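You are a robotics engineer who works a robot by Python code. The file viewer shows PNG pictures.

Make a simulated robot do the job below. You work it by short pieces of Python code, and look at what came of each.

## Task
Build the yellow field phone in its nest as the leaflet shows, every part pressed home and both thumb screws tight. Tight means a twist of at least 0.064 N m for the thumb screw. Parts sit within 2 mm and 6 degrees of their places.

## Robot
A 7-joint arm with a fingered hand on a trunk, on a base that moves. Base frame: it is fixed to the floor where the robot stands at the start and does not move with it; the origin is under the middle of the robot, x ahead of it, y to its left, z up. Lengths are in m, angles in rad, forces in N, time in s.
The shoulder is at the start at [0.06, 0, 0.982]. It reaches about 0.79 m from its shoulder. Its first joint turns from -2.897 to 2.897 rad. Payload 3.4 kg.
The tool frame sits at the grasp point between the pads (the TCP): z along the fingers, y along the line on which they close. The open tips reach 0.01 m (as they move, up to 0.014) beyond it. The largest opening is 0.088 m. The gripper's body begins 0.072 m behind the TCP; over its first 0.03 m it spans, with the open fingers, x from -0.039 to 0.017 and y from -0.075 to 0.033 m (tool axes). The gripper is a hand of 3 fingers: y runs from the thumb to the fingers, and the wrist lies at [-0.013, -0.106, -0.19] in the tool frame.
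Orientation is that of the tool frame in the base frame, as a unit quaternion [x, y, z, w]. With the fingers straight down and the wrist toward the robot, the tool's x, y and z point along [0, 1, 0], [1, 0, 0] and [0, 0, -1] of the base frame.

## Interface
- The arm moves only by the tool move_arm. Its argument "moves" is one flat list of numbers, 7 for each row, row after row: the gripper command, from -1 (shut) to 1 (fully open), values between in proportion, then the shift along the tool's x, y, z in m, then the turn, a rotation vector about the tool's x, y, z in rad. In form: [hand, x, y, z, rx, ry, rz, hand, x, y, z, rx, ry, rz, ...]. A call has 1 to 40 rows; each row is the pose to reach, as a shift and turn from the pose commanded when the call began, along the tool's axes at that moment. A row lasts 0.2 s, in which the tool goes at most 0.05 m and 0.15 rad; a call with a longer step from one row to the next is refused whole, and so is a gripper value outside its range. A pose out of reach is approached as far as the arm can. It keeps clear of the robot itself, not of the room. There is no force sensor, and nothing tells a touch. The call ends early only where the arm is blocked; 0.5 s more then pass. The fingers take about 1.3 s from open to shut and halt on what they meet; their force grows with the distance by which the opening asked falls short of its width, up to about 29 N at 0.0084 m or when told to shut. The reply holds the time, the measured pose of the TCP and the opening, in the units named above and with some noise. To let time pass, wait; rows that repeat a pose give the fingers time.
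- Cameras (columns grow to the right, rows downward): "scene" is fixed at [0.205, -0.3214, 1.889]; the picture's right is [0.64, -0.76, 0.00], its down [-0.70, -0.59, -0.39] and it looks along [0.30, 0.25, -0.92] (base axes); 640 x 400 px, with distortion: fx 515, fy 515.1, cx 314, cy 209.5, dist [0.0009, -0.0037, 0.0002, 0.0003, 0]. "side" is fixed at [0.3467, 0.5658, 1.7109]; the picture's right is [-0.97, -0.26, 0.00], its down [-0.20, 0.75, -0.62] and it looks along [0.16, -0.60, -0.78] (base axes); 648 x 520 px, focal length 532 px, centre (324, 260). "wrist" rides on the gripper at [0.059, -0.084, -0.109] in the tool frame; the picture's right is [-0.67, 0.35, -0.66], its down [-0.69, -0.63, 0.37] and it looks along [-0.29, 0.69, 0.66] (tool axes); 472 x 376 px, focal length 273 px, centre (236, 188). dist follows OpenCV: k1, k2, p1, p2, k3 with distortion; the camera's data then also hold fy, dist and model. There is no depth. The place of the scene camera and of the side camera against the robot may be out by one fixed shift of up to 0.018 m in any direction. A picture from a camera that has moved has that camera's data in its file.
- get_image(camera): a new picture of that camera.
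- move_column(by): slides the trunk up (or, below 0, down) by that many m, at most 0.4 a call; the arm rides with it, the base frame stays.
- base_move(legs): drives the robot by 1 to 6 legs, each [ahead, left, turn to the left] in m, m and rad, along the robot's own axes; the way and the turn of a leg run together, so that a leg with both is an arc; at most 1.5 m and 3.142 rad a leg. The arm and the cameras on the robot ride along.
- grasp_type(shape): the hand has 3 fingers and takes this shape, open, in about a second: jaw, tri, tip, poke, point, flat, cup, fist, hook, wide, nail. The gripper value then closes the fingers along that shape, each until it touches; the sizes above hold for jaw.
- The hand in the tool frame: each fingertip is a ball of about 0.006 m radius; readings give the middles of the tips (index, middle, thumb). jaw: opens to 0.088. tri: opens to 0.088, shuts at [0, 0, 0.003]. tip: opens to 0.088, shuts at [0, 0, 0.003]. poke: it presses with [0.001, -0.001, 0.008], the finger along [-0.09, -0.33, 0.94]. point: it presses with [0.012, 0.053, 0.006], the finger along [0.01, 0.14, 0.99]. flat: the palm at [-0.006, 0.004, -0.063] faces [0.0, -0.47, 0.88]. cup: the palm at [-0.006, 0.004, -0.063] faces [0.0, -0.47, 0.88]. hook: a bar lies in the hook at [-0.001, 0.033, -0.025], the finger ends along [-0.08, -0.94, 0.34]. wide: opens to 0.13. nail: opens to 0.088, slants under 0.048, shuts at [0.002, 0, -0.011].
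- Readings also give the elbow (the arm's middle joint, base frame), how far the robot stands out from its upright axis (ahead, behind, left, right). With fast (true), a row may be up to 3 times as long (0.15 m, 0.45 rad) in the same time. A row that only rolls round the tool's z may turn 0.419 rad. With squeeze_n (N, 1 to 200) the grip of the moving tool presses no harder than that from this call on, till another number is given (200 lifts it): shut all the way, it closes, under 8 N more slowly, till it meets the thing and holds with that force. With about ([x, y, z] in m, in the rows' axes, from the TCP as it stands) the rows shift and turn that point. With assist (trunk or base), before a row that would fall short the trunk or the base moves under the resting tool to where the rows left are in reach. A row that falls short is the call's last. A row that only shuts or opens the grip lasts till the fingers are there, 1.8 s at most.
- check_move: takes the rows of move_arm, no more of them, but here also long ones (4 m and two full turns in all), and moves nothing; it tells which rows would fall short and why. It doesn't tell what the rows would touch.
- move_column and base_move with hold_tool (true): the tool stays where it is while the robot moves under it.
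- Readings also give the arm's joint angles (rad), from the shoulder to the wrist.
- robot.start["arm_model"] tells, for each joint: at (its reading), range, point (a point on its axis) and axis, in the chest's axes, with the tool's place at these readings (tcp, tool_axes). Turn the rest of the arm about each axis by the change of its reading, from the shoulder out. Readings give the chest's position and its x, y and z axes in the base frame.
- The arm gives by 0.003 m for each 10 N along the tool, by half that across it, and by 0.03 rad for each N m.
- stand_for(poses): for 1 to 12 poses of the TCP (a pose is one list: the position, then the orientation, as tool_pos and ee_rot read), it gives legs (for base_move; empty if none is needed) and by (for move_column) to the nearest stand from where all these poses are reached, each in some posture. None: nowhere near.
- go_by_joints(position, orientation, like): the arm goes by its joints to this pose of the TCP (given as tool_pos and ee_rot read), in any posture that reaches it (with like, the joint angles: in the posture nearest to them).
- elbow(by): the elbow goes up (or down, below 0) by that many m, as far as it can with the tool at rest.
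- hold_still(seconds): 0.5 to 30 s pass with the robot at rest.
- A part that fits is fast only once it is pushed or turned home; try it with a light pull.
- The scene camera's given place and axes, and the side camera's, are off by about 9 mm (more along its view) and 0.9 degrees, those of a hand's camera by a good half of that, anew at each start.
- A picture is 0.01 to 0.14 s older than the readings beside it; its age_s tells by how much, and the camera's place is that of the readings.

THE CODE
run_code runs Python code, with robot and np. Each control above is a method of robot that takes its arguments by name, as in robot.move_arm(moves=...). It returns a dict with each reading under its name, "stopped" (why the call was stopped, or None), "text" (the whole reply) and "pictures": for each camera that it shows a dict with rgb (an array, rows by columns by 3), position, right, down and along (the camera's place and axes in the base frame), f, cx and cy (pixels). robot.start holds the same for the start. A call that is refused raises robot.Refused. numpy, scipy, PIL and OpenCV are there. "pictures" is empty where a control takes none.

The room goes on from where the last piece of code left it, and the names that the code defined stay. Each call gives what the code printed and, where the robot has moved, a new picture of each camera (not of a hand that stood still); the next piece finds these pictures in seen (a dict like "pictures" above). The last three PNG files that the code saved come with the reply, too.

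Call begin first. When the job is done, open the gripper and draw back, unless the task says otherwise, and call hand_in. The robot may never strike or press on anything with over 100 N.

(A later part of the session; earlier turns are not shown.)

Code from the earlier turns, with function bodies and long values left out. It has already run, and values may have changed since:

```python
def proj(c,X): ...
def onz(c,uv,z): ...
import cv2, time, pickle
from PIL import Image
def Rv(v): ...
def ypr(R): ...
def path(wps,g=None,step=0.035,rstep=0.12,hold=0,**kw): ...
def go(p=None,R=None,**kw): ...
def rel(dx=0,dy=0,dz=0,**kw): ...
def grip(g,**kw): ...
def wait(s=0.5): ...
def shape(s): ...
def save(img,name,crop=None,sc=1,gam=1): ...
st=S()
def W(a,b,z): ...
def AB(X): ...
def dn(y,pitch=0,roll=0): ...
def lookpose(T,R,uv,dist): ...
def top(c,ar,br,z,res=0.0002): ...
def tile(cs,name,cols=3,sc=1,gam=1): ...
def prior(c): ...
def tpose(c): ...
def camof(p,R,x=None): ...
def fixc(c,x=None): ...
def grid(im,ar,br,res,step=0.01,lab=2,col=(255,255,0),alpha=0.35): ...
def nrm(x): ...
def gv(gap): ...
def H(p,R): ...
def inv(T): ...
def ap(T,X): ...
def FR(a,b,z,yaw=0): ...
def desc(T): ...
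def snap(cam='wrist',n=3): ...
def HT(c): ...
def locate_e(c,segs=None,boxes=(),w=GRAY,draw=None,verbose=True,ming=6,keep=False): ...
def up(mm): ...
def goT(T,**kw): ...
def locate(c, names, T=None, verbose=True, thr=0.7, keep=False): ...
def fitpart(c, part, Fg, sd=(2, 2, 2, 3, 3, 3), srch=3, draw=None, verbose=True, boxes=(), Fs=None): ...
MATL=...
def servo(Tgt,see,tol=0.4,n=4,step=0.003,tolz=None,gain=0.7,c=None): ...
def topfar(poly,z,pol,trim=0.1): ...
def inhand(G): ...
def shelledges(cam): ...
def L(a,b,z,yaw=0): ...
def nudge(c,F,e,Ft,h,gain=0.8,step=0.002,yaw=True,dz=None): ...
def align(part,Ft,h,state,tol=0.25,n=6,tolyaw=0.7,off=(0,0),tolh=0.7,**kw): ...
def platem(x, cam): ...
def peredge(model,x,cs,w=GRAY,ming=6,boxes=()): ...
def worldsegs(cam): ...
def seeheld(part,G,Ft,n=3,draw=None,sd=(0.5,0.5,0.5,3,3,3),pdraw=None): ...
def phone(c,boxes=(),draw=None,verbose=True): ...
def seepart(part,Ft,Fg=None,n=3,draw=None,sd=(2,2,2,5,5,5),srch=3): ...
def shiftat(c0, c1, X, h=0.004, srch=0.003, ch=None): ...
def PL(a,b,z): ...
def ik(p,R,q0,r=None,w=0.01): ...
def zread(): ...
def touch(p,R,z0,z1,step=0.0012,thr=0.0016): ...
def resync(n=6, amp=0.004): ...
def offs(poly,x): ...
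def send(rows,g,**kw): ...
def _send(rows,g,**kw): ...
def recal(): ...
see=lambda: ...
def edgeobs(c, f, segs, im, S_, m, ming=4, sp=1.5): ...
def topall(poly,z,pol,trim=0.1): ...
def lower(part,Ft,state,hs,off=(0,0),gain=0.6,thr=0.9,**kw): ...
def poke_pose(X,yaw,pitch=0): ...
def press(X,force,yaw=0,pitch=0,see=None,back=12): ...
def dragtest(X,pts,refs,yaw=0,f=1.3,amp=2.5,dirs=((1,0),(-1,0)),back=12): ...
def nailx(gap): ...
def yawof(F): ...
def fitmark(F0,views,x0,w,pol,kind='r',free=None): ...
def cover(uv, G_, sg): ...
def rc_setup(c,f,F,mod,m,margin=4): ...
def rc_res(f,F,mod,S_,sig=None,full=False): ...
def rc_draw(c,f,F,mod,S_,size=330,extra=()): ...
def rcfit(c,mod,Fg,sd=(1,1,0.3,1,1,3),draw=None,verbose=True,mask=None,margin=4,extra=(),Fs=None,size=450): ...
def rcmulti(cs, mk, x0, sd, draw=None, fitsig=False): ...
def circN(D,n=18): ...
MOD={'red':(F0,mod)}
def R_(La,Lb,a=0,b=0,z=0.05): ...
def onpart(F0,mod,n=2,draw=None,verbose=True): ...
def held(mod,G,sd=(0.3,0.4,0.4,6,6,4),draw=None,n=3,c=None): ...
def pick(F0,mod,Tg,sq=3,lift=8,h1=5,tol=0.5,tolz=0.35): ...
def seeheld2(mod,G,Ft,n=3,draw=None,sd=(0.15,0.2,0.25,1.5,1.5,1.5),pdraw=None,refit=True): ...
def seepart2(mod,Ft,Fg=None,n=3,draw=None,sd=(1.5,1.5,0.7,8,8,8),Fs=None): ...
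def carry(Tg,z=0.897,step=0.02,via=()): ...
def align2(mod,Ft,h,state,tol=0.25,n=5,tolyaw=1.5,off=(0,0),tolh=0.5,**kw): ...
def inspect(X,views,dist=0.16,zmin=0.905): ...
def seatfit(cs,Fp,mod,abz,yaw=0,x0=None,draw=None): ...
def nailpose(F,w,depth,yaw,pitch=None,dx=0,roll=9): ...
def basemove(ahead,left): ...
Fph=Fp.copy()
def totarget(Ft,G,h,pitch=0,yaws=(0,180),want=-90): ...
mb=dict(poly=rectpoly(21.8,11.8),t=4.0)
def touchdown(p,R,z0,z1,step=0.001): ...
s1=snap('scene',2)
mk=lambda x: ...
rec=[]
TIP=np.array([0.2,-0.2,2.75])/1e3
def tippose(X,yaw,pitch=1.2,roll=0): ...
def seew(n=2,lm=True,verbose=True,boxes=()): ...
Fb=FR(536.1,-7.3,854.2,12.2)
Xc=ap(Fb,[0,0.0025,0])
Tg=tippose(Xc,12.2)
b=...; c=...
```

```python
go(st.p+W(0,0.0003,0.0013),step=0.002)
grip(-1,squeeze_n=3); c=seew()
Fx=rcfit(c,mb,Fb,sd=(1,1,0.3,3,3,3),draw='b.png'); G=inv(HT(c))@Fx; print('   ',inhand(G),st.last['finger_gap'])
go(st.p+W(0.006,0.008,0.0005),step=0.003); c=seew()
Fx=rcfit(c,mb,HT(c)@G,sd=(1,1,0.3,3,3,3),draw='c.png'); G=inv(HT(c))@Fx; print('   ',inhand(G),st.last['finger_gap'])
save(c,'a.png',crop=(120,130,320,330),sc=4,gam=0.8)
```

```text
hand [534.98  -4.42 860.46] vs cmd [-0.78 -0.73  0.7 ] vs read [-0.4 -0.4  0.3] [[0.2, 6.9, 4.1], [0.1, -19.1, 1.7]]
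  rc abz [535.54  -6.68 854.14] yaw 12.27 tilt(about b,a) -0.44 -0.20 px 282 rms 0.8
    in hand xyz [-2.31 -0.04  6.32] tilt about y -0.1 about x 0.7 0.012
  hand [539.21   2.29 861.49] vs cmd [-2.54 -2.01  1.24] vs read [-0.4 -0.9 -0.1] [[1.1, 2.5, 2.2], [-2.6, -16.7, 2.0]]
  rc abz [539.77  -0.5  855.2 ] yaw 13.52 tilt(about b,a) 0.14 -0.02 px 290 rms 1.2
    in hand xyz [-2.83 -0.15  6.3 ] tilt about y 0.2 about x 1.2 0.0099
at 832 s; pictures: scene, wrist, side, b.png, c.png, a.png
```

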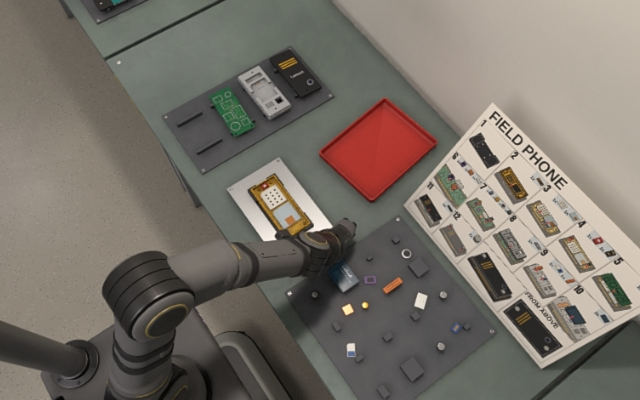

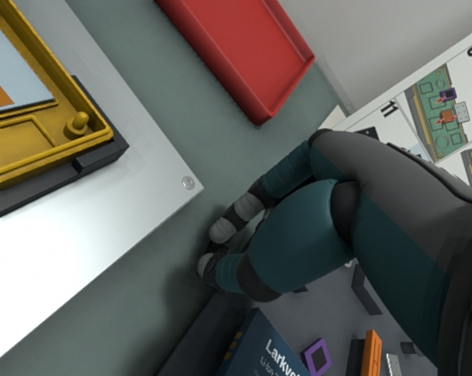

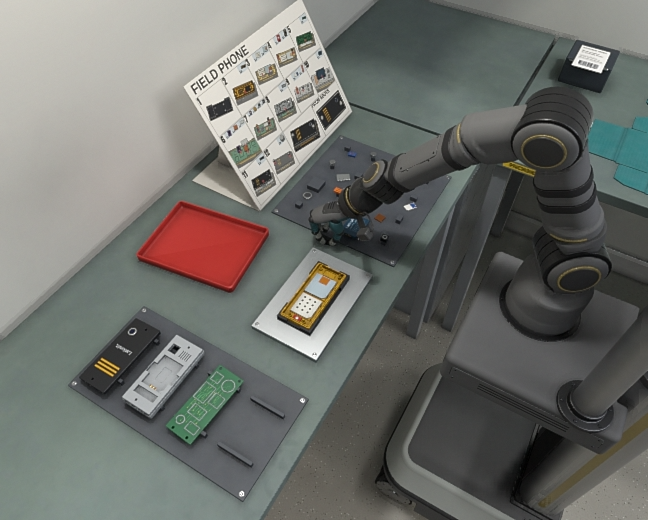

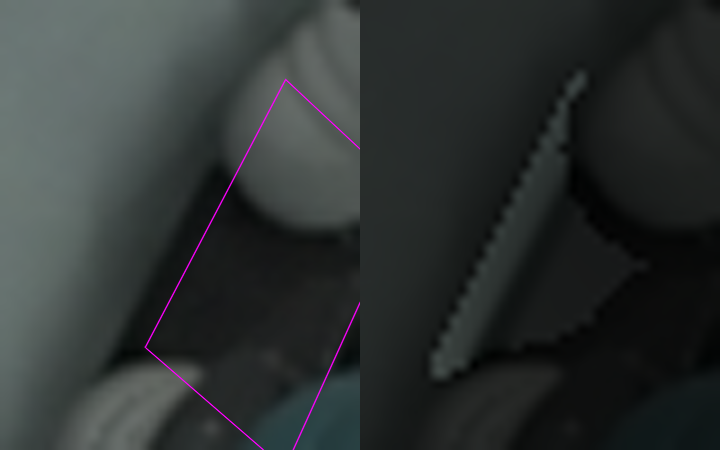

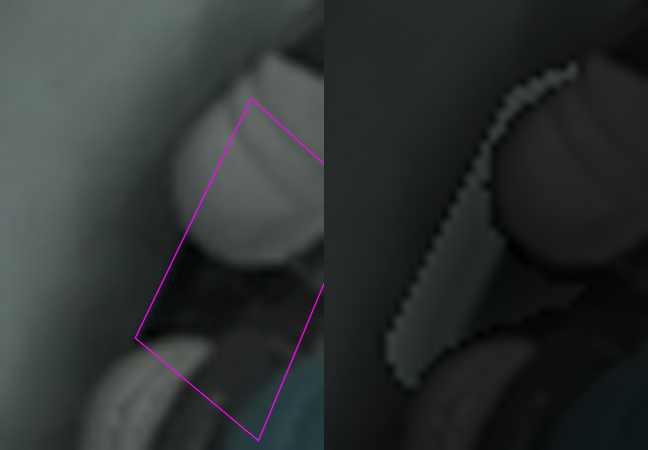

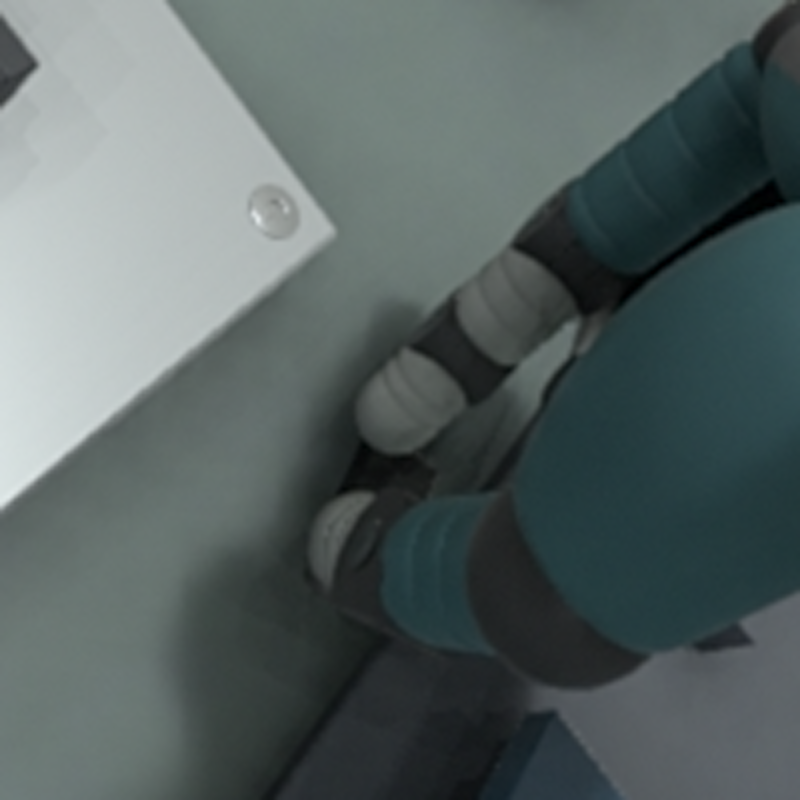

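```python
def zoomtips(c,name=None,crop=(170,195,270,295),k=8,gam=0.55,extra=()):
    x0,y0,x1,y1=crop; im=cv2.resize(c['rgb'][y0:y1,x0:x1].astype(np.float32),None,fx=k,fy=k,interpolation=cv2.INTER_CUBIC)
    im=np.ascontiguousarray((255*(im.clip(0,255)/255)**gam).astype(np.uint8)); f=camof(np.zeros(3),np.eye(3))
    for t in c['tips'][[0,2]]:
        uv=(proj(f,t)-[x0,y0])*k; r=0.006*272.6/((t-f['position'])@f['along'])*k; cv2.circle(im,(int(uv[0]),int(uv[1])),int(r),(255,255,0),1,cv2.LINE_AA)
    for F,mod in extra:
        for z in (0,-mod['t']):
            uv=proj(fixc(c),ap(F,np.c_[mod['poly'],np.full(len(mod['poly']),z)]/1e3)); cv2.polylines(im,[(((uv-[x0,y0])*k-0.5)*16).astype(np.int32)],True,(255,0,255),1,cv2.LINE_AA,4)
    if name: Image.fromarray(im).save(name)
    return im
c=seew(n=6)
ws=[s for s in st.shots if s['cam']=='wrist'][-4:]
tile([zoomtips(s,k=6,extra=[(Fb,mb)]) for s in ws],'a.png',cols=2)
```

```text
hand [539.23   2.3  861.48] vs cmd [-2.53 -2.01  1.22] vs read [-0.4 -0.9 -0.1] [[1.1, 2.5, 2.2], [-2.6, -16.7, 2.0]]
at 832 s; pictures: scene, wrist, side, a.png
```

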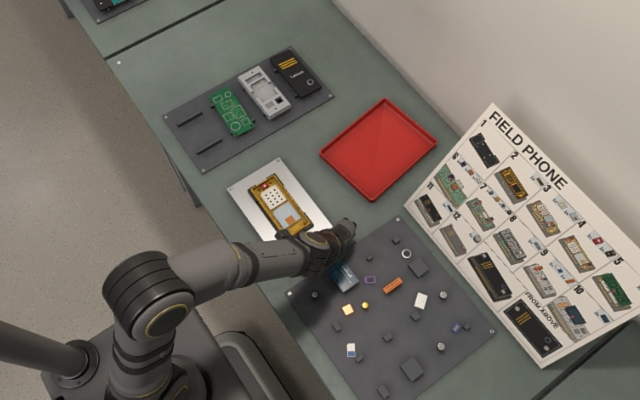

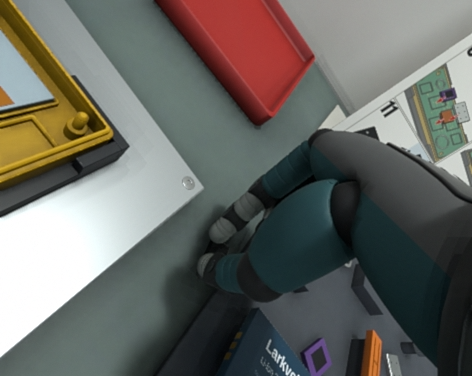

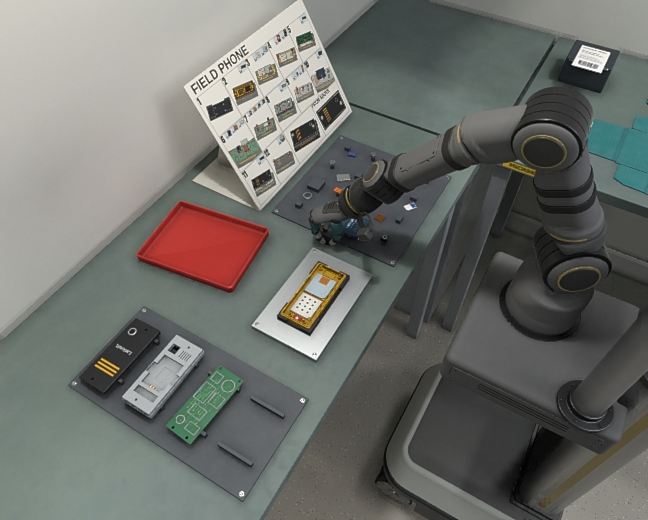

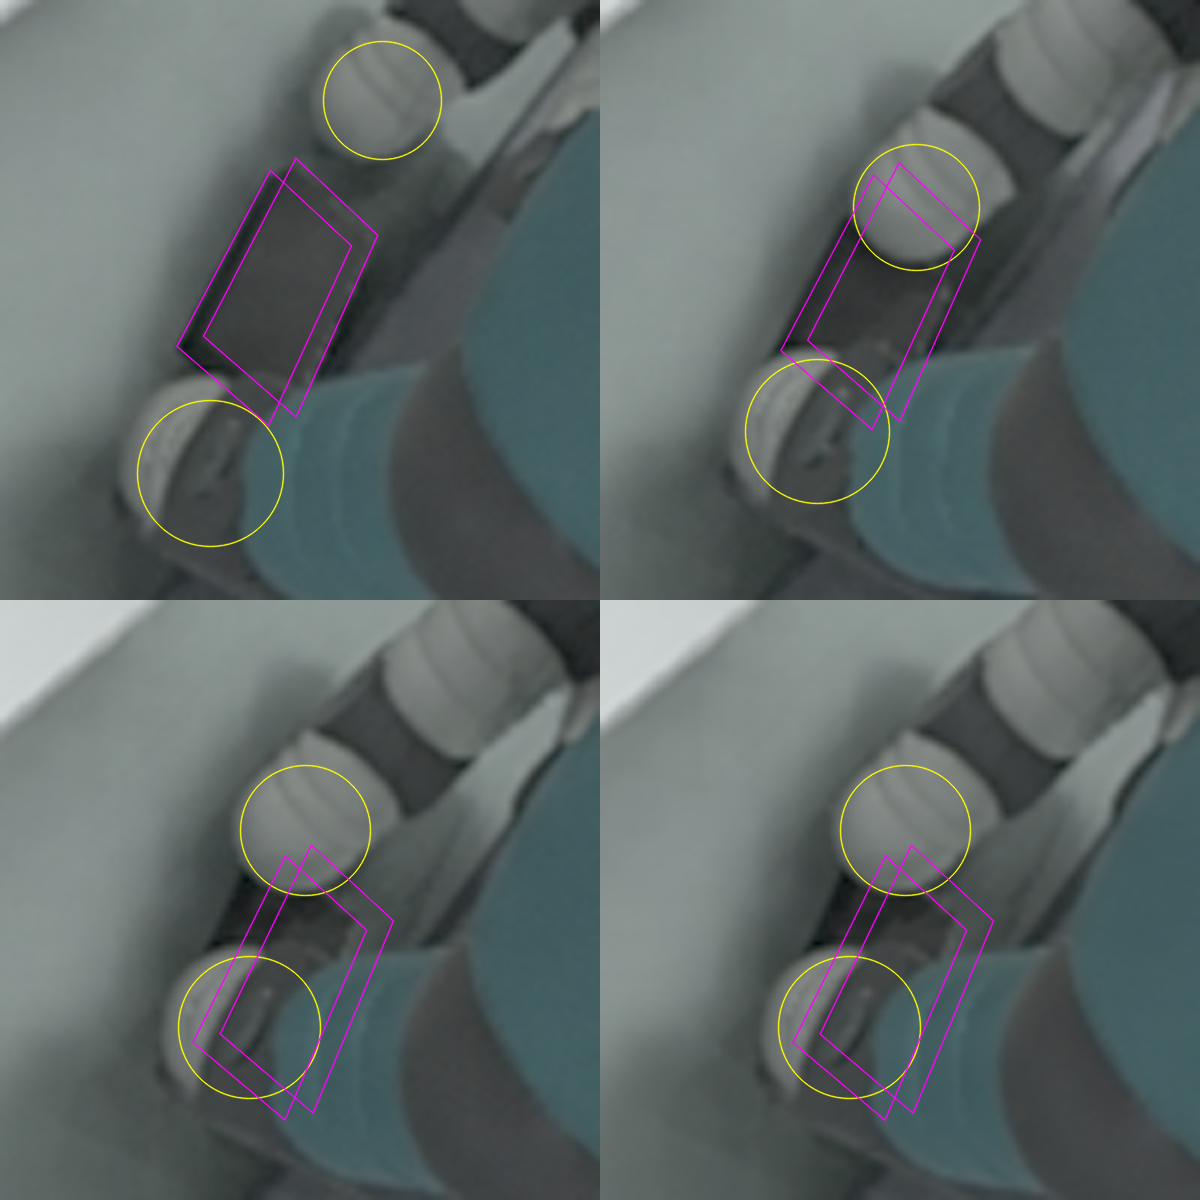

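```python
go(st.p+W(-0.0015,-0.001,0.002),step=0.002)
grip(gv(0.034)); rel(dz=0.02,step=0.006)
def viewb(Fg,mod,views,zmin=0.895,d0=0.13,sd=(3,3,1,8,8,15),lm=True):
    X=Fg[:3,3]; cs=[]
    for y,pt,uv in views:
        R=dn(y,pt); d=d0; p=lookpose(X,R,uv,d)
        while p[2]<zmin: d+=0.005; p=lookpose(X,R,uv,d)
        path([(np.r_[st.p[:2],max(st.p[2],zmin)],st.R),(p,R)]); cs.append(seew(n=3,lm=lm))
    return cs
cs=viewb(Fb,mb,((12,0,(150,190)),(50,0,(150,200))))
tile([s['rgb'] for s in cs],'b.png',cols=2,sc=1.5,gam=0.8)
ar=(0.51,0.57);br=(-0.03,0.03)
tile([grid(255*(top(s,ar,br,0.854,0.00012)/255).clip(0,1)**0.7,ar,br,0.00012,0.005) for s in cs],'a.png',cols=2)
```

```text
hand [531.12 -56.72 894.86] vs cmd [-0.09 -2.49 -0.51] vs read [ 0.1 -1.6 -0.1] [[-0.2, 23.1, 3.1], [-0.2, -24.3, 2.3]]
  hand [560.91 -42.22 897.68] vs cmd [ 0.46 -0.79  0.13] vs read [-0.1 -0.8  0.2] [[-0.2, 23.1, 3.1], [-0.2, -24.3, 2.3]]
at 840 s; pictures: scene, wrist, side, b.png, a.png
```

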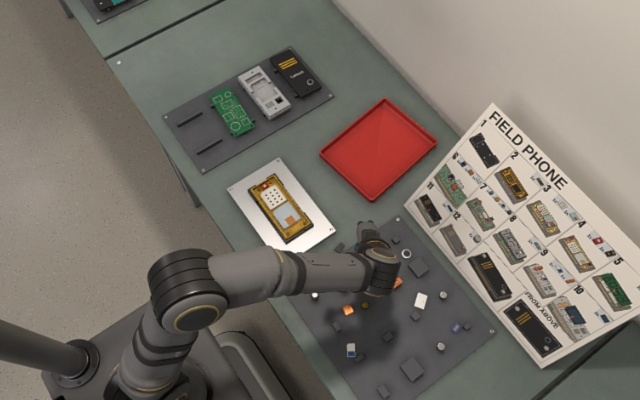

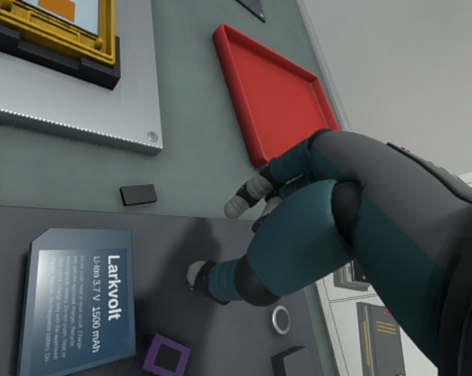

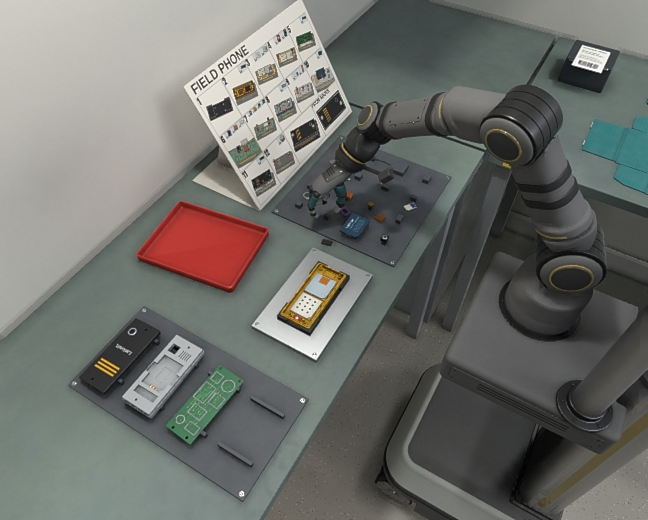

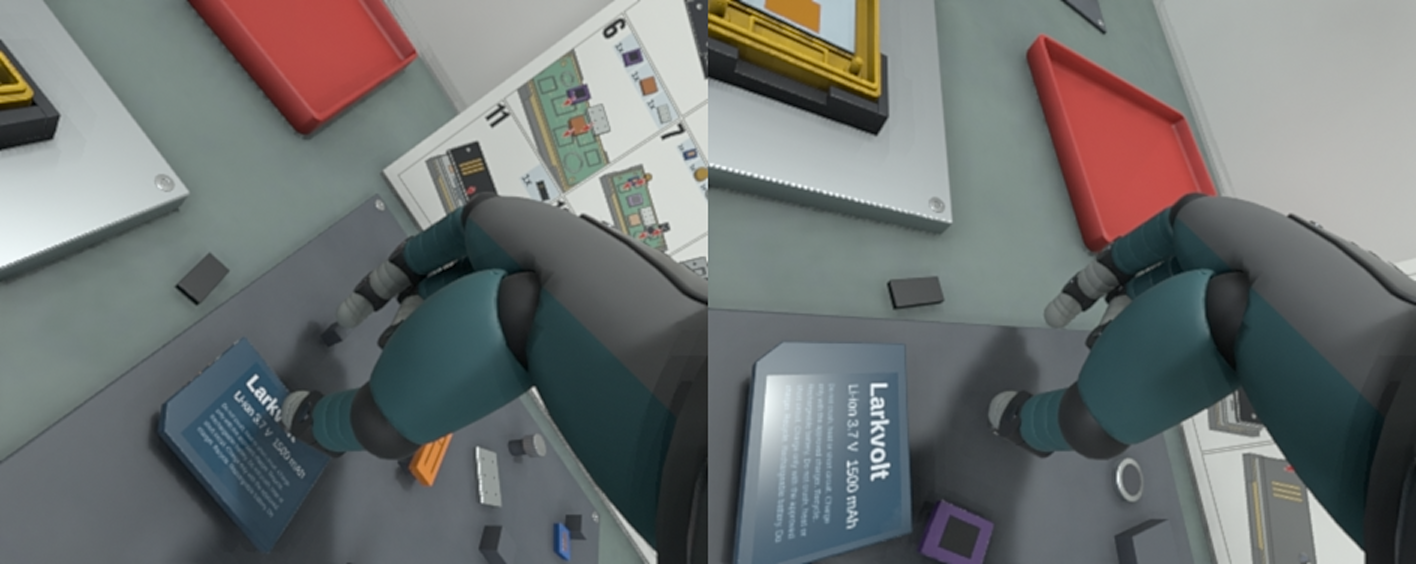

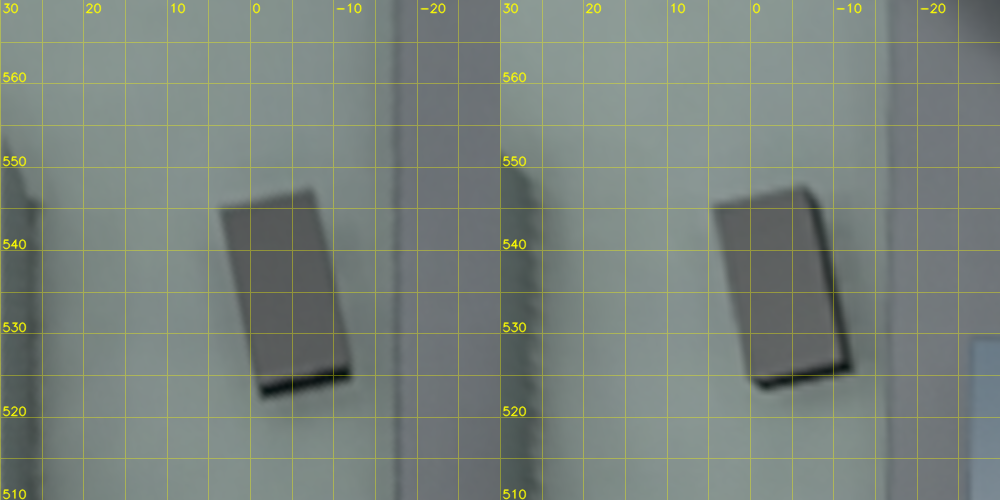

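```python
mk=lambda x:(FR(535.7,-3.6,853.6,12)@H(x[:3]/1e3,Rv(np.radians(x[3:]))),mb)
x,Fb,_,ims=rcmulti(cs,mk,np.zeros(6),[2,2,0.7,0.1,0.1,8]); print(desc(Fb))
grip(gv(0.029))
Xc=ap(Fb,[0,0.001,0]); Xc[2]=0.8495+0.0057
Tg=tippose(Xc,12.0); print(AB(Tg[:3,3])*1e3)
go(np.r_[Tg[:2,3],0.893],Tg[:3,:3]); goT(up(8)@Tg,step=0.008); c=seew()
b=c['P']-c['cp']
for h in (3,1.8,0.6,-0.6,-1.8):
    go(Tg[:3,3]-b*[1,1,0]+[0,0,h/1e3],step=0.002); c=seew()
    Fx=rcfit(c,mb,Fb,sd=(1,1,0.1,0.04,0.04,1),verbose=False); print('   ',h,inhand(inv(HT(c))@Fx))
    if c['P'][2]-c['cp'][2]>0.0012: break
zoomtips(c,'a.png',extra=[(Fx,mb)])
```

```text
[-0.51 -0.19  1.8   0.05  0.04  0.46] rms 2.2 2
abz [535.24  -3.9  855.4 ] yaw 12.46 tilt(about b,a) 0.04 0.05
[535.2022  -3.0866 857.9536]
  hand [535.23  -3.68 865.67] vs cmd [ 0.03 -0.59 -0.29] vs read [-0.7 -0.6 -0. ] [[0.0, 19.4, 2.9], [-0.5, -20.9, 1.3]]
  hand [535.41  -2.71 860.82] vs cmd [ 0.23 -0.21 -0.13] vs read [ 0.2 -0.5 -0.1] [[0.0, 19.4, 2.9], [-0.5, -20.9, 1.3]]
    3 in hand xyz [ 0.18 -0.39  5.42] tilt about y 0.1 about x 1.0
  hand [534.89  -2.29 860.38] vs cmd [-0.28  0.2   0.63] vs read [ 0.4 -0.3 -0.3] [[0.0, 19.4, 2.9], [-0.5, -20.9, 1.3]]
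    1.8 in hand xyz [-0.38  0.22  4.99] tilt about y -0.1 about x 0.9
  hand [534.51  -2.44 860.47] vs cmd [-0.67  0.06  1.92] vs read [ 0.4 -0.5 -0.1] [[0.0, 19.4, 2.9], [0.1, -20.1, 2.2]]
    0.6 in hand xyz [-0.4   0.5   5.08] tilt about y -0.2 about x 0.8
at 849 s; pictures: scene, wrist, side, a.png
```

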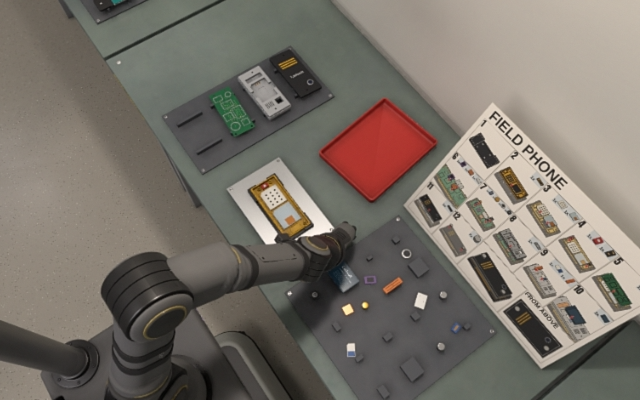

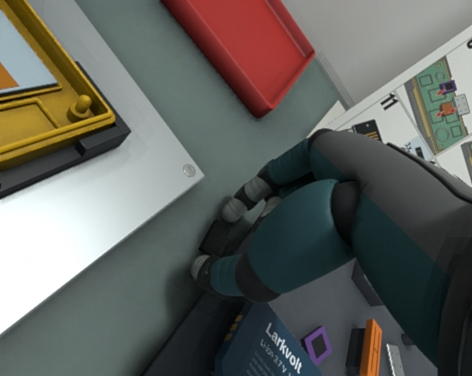

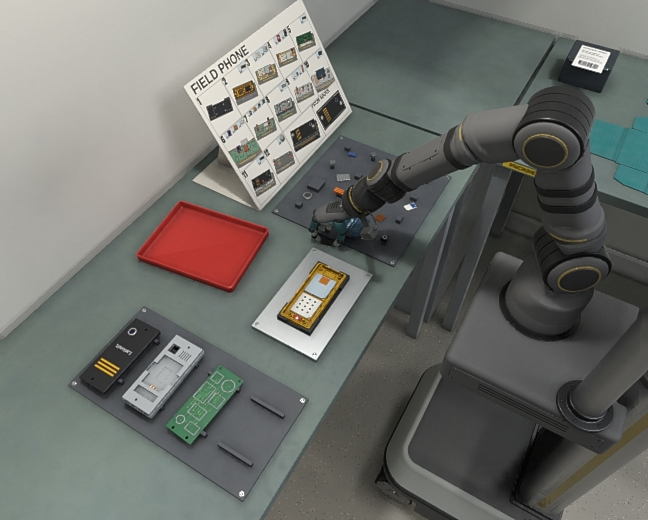

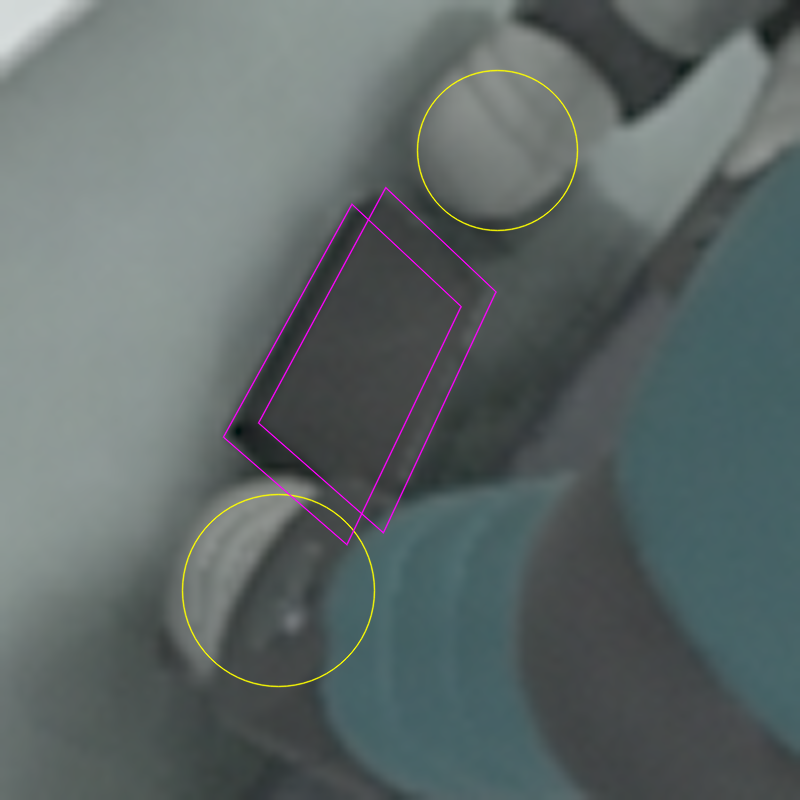

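```python
rel(dz=0.004,step=0.002); rel(dz=0.04,step=0.015)
shape('nail'); grip(gv(0.027)); print(st.last['fingertips'],st.last['finger_gap'])
for uv in ((641,305),(745,402),(875,285),(770,197)):
    print((AB(onz(s1,np.array(uv)/2,0.868))*1e3).round())
for uv in ((558,316),(453,378),(405,346),(667,192)):
    print('ref',(AB(onz(s1,np.array(uv)/2,0.858))*1e3).round())
c=seew(n=3); zoomtips(c,'a.png',crop=(180,150,330,330),k=5)
```

```text
[[0.0016, 0.0185, -0.0112], [-0.0067, -0.004, -0.0403], [0.0012, -0.0202, -0.0119]] 0.0275
[619. 205. 868.]
[643.  43. 868.]
[853.  75. 868.]
[828. 238. 868.]
ref [537. 252. 858.]
ref [399. 253. 858.]
ref [375. 317. 858.]
ref [737. 319. 858.]
  hand [535.31  -3.24 902.41] vs cmd [ 0.13 -0.74 -0.14] vs read [-0.7 -0.6  0.1] [[1.2, 18.6, -11.0], [1.9, -21.2, -12.0]]
at 854 s; pictures: scene, wrist, side, a.png
```

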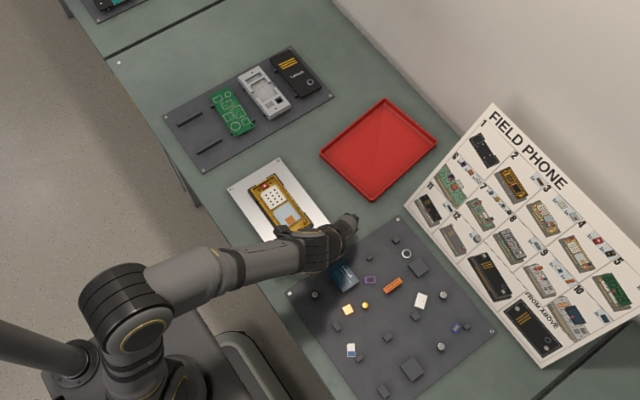

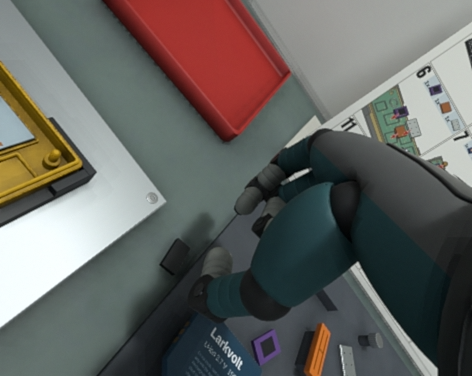

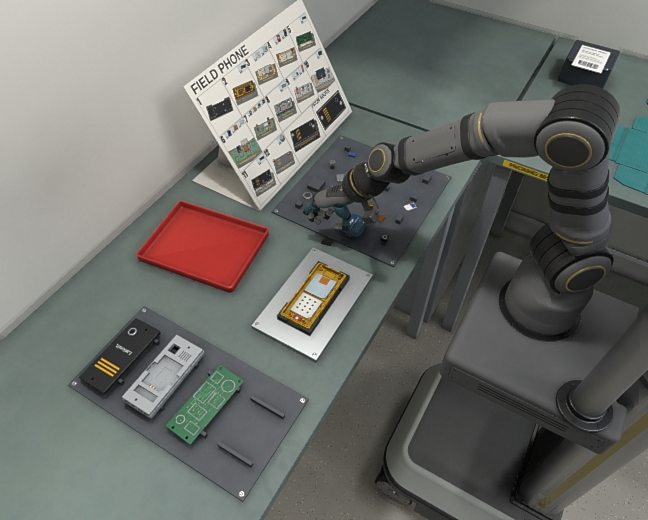

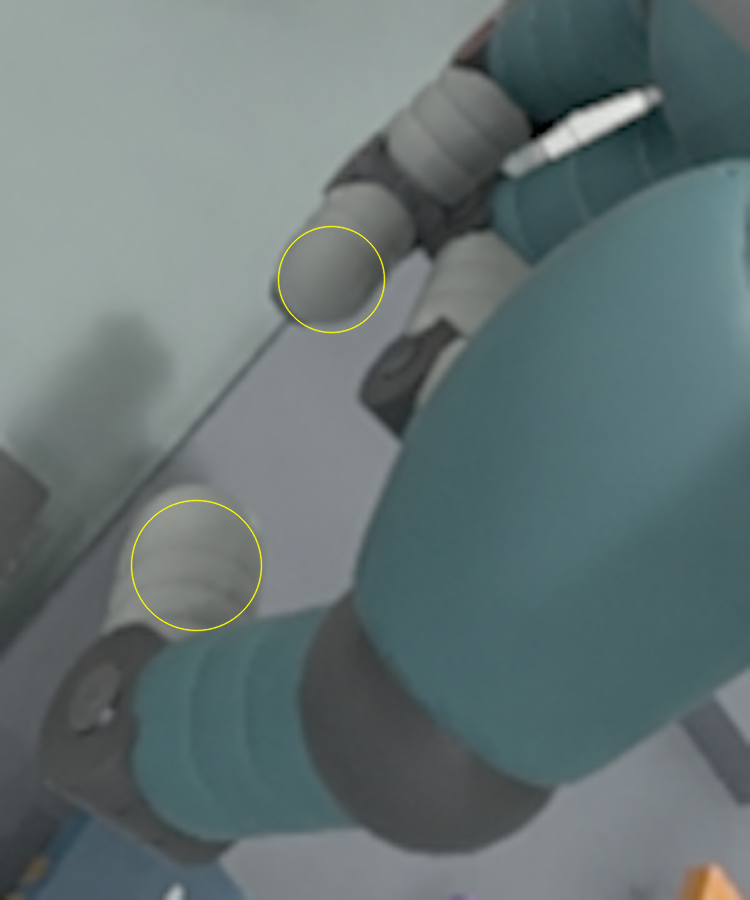

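```python
ims=[]
for nm,ids in (('red',(248,249,250)),('black',(274,275,276))):
    F0,mod=MOD[nm]; G=inv(HT(st.shots[ids[0]]))@F0; print(nm,desc(F0),np.ptp(mod['poly'],axis=0),mod['t'])
    for i in ids:
        c=st.shots[i]; F=rcfit(c,mod,HT(c)@G,sd=(0.3,1,0.5,6,6,4),verbose=False); G=inv(HT(c))@F
        print(i,inhand(G),'|',desc(F),'hand z',round(tpose(c)[0][2]*1e3,2),ypr(c['cR']))
        ims.append(zoomtips(c,crop=(185,175,275,275),k=5,gam=0.6,extra=[(F,mod)]))
tile(ims,'a.png',cols=3)
```

```text
red abz [ 567.13 -242.64  858.34] yaw 83.99 tilt(about b,a) 0.00 0.00 [16.1316 10.1506] 3.8
248 in hand xyz [ 2.1  -0.14 -6.89] tilt about y 0.1 about x 2.9 | abz [ 567.11 -242.62  858.36] yaw 84.36 tilt(about b,a) -0.41 -0.86 hand z 851.48 [-21.21   3.87   0.  ]
249 in hand xyz [ 1.88 -0.8  -6.97] tilt about y -2.1 about x 5.3 | abz [ 566.98 -242.56  859.72] yaw 85.42 tilt(about b,a) 1.81 1.47 hand z 852.81 [-21.21   3.87   0.  ]
250 in hand xyz [ 2.41 -1.48 -6.28] tilt about y -13.4 about x 0.9 | abz [ 566.53 -241.84  864.56] yaw 86.32 tilt(about b,a) 13.19 -2.30 hand z 858.38 [-21.21   3.87   0.  ]
black abz [ 658.2  -245.9   858.11] yaw 102.29 tilt(about b,a) 0.00 0.00 [21.6124 11.6473] 3.957007049810599
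274 in hand xyz [ 2.65 -0.49 -7.15] tilt about y -9.4 about x -0.4 | abz [ 658.14 -245.89  858.21] yaw 102.31 tilt(about b,a) 0.34 -2.57 hand z 850.75 [-2.91  2.24  8.96]
275 in hand xyz [ 2.74 -1.   -7.19] tilt about y -8.9 about x -0.5 | abz [ 658.28 -245.53  858.52] yaw 104.64 tilt(about b,a) 0.04 -2.68 hand z 851.04 [-2.91  2.24  8.96]
276 in hand xyz [ 3.26 -2.44 -6.62] tilt about y -18.2 about x -1.7 | abz [ 655.76 -243.28  865.25] yaw 105.20 tilt(about b,a) 9.43 -3.31 hand z 858.3 [-2.91  2.24  8.96]
at 854 s; pictures: a.png
```

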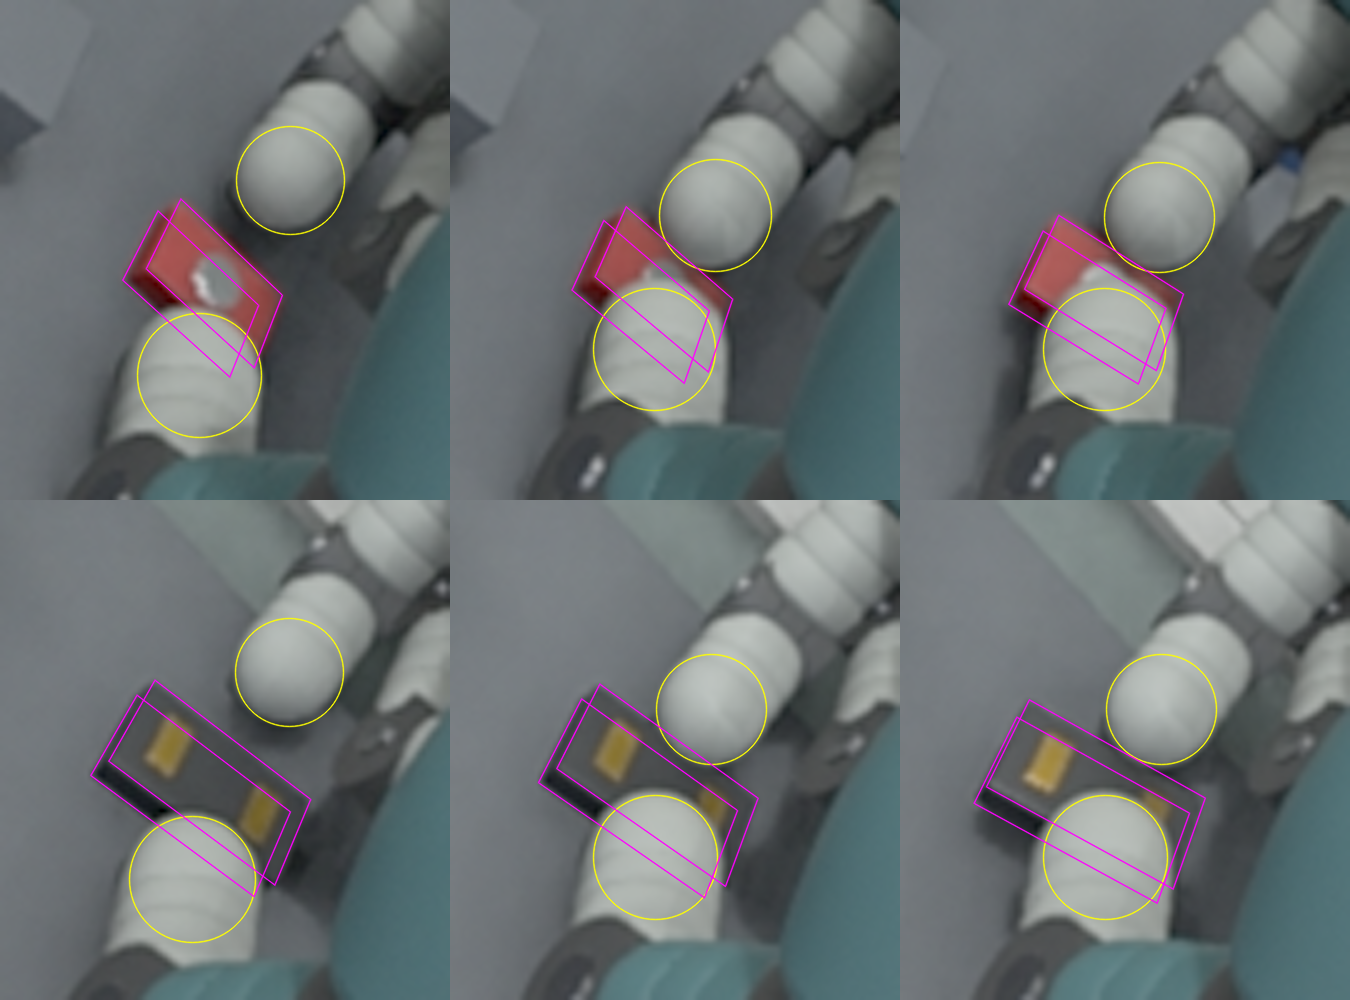

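```python
Fb=FR(535.4,-3.7,854.4,12.3)
def nailT(X,yaw,pitch,roll=0,x=1.8):
    # X: point that the middle between the two nails' lowest points goes to
    R=dn(yaw,pitch,roll); return H(np.array(X)-R@np.array([x,-0.5,-3.55])/1e3,R)
Xc=Fb[:3,3].copy(); Xc[2]=0.8504
Tg=nailT(Xc,12.3,1.2); print(AB(Tg[:3,3])*1e3)
goT(up(8)@Tg,step=0.012); c=seew(); b=c['P']-c['cp']
for h in (2.5,0.6,-0.6):
    go(Tg[:3,3]-b*[1,1,0]+[0,0,h/1e3],step=0.002); c=seew()
    Fx=rcfit(c,mb,Fb,sd=(1,1,0.1,0.04,0.04,1),verbose=False); G=inv(HT(c))@Fx; print('   ',h,inhand(G))
    if h==2.5: b=0.5*(b+c['P']-c['cp']-(Fx[:3,3]-Fb[:3,3]))
zoomtips(c,'a.png',crop=(175,175,275,275),extra=[(Fx,mb)])
```

```text
[536.3445  -5.3364 846.8612]
  hand [535.9   -5.44 855.01] vs cmd [-0.44 -0.11  0.14] vs read [0.7 0.3 0.3] [[1.2, 18.6, -11.0], [1.9, -21.2, -12.0]]
  hand [536.41  -5.68 849.43] vs cmd [-0.37 -0.45  0.07] vs read [-0.7 -0.2 -0.5] [[1.2, 18.6, -11.0], [1.9, -21.2, -12.0]]
    2.5 in hand xyz [ 2.81 -0.16 -4.96] tilt about y -0.1 about x 0.9
  hand [537.22  -5.53 847.07] vs cmd [ 0.37 -0.83 -0.39] vs read [-0.1 -1.   0.3] [[1.2, 18.6, -11.0], [1.9, -21.2, -12.0]]
    0.6 in hand xyz [ 2.55 -0.94 -7.35] tilt about y -0.1 about x 0.9
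  hand [536.53  -4.49 846.09] vs cmd [-0.33  0.21 -0.17] vs read [ 0.1 -0.3  0.1] [[1.2, 18.6, -11.0], [0.7, -20.4, -11.8]]
    -0.6 in hand xyz [ 1.63 -0.44 -8.32] tilt about y -0.1 about x 0.9
at 860 s; pictures: scene, wrist, side, a.png
```

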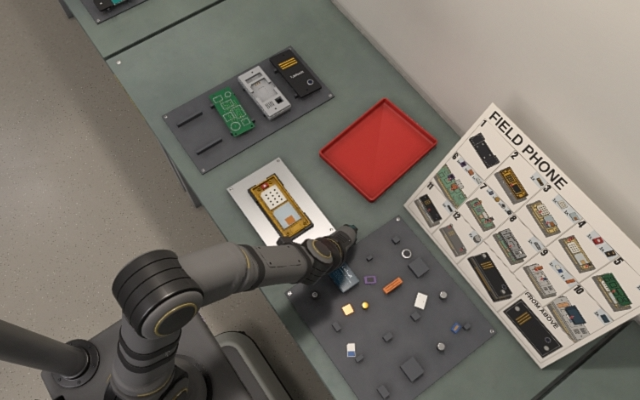

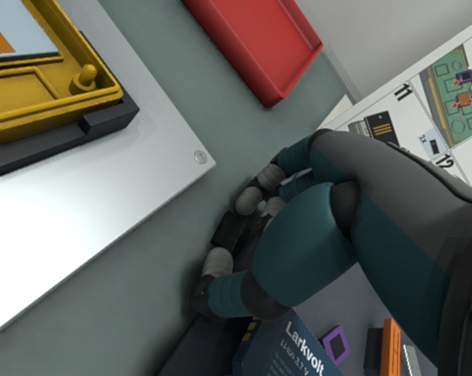

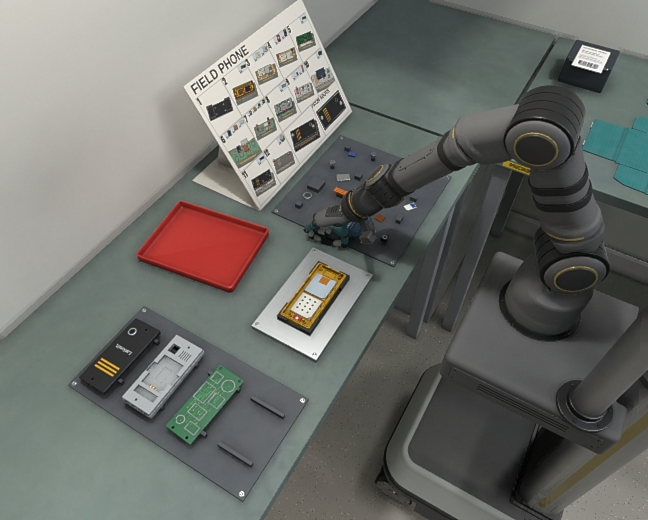

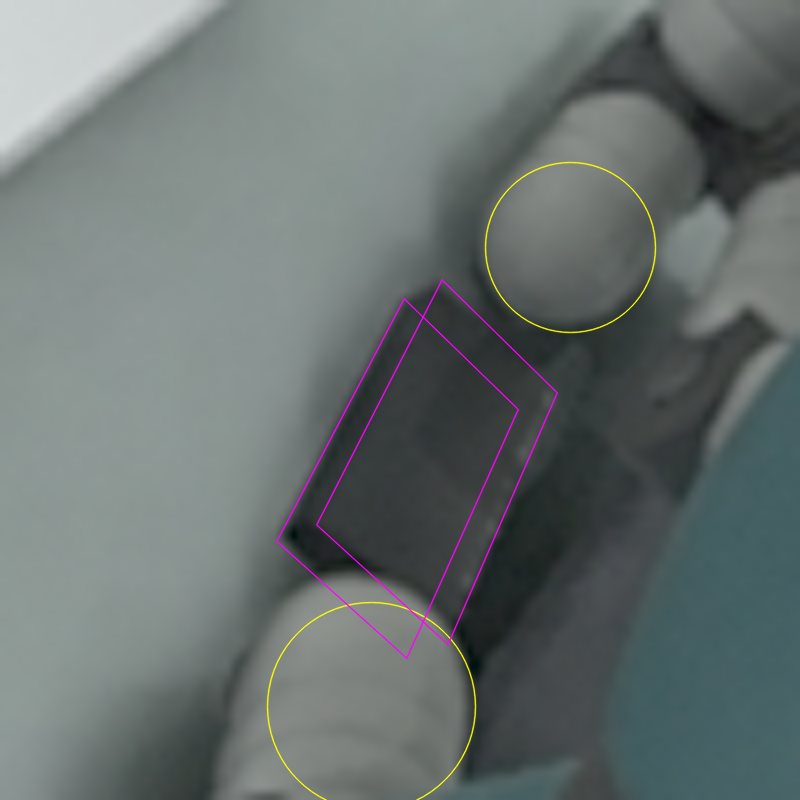

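```python
for i in range(3):
    rel(dz=-0.001,step=0.002); c=seew()
    Fx=rcfit(c,mb,Fb,sd=(1,1,0.1,0.04,0.04,1),verbose=False); G=inv(HT(c))@Fx; print('   ',inhand(G))
    if c['P'][2]-c['cp'][2]>0.0005: break
zoomtips(c,'a.png',crop=(175,175,275,275),extra=[(Fx,mb)])
```

```text
hand [536.58  -4.68 845.83] vs cmd [-0.27  0.02  0.56] vs read [ 0.  -0.4  0.1] [[1.2, 18.6, -11.0], [1.1, -20.5, -12.5]]
    in hand xyz [ 1.81 -0.43 -8.59] tilt about y -0.0 about x 0.8
at 861 s; pictures: scene, wrist, side, a.png
```

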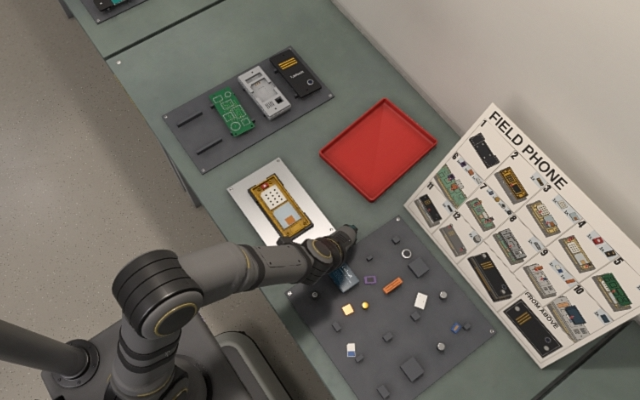

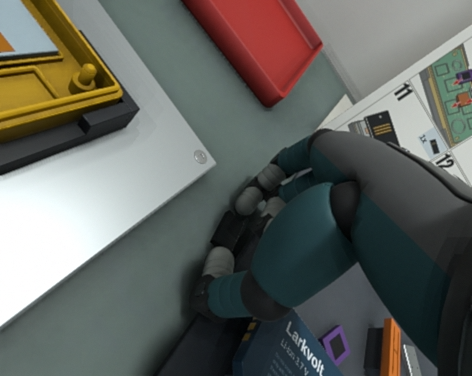

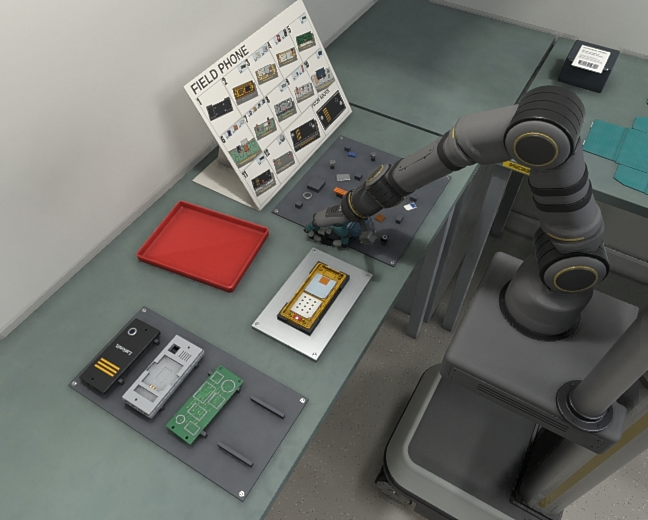

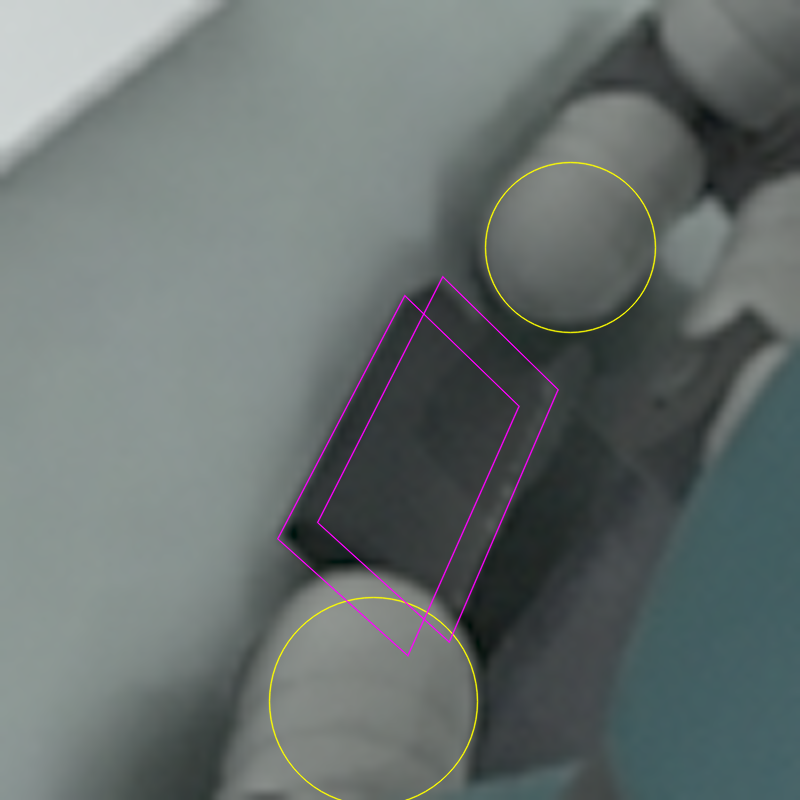

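```python
rel(dz=0.0005,step=0.002)
grip(-1,squeeze_n=5); ims=[]
def watch(mod,G,sd=(0.5,0.7,0.7,8,8,5),t=0.5,n=3):
    wait(t); c=snap(n=n); F=rcfit(c,mod,HT(c)@G,sd=sd,verbose=False); G2=inv(HT(c))@F
    print('  t',st.last['time_s'],inhand(G2),'gap',st.last['finger_gap'],(c['tips'][[0,2]]*1e3).round(1).tolist(),np.round(st.fq,1))
    ims.append(zoomtips(c,crop=(185,175,275,275),k=5,gam=0.55,extra=[(F,mod)])); return c,G2
c,G=watch(mb,G)
rel(dz=0.0045,step=0.003)
for t in (0.5,2,3,5): c,G=watch(mb,G,t=t)
tile(ims,'a.png',cols=3)
```

```text
t 863.3 in hand xyz [ 2.09 -0.75 -8.21] tilt about y -3.2 about x 2.1 gap 0.0171 [[1.8, 13.7, -10.2], [2.3, -15.4, -11.2]] [860.    1.5]
  t 864.7 in hand xyz [ 2.2  -0.99 -7.84] tilt about y -3.9 about x 2.0 gap 0.0169 [[1.8, 13.7, -10.2], [2.3, -15.4, -11.2]] [854.    1.3]
  t 866.7 in hand xyz [ 2.22 -1.04 -7.8 ] tilt about y -3.9 about x 2.1 gap 0.0169 [[1.8, 13.7, -10.2], [2.3, -15.4, -11.2]] [870.    1.4]
  t 869.7 in hand xyz [ 2.21 -1.09 -7.77] tilt about y -3.7 about x 2.6 gap 0.0169 [[1.8, 13.7, -10.2], [2.3, -15.4, -11.2]] [872.    1.3]
  t 874.7 in hand xyz [ 2.24 -1.11 -7.79] tilt about y -3.8 about x 2.5 gap 0.0169 [[1.8, 13.7, -10.2], [2.3, -15.4, -11.2]] [870.    1.4]
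at 875 s; pictures: scene, wrist, side, a.png
```

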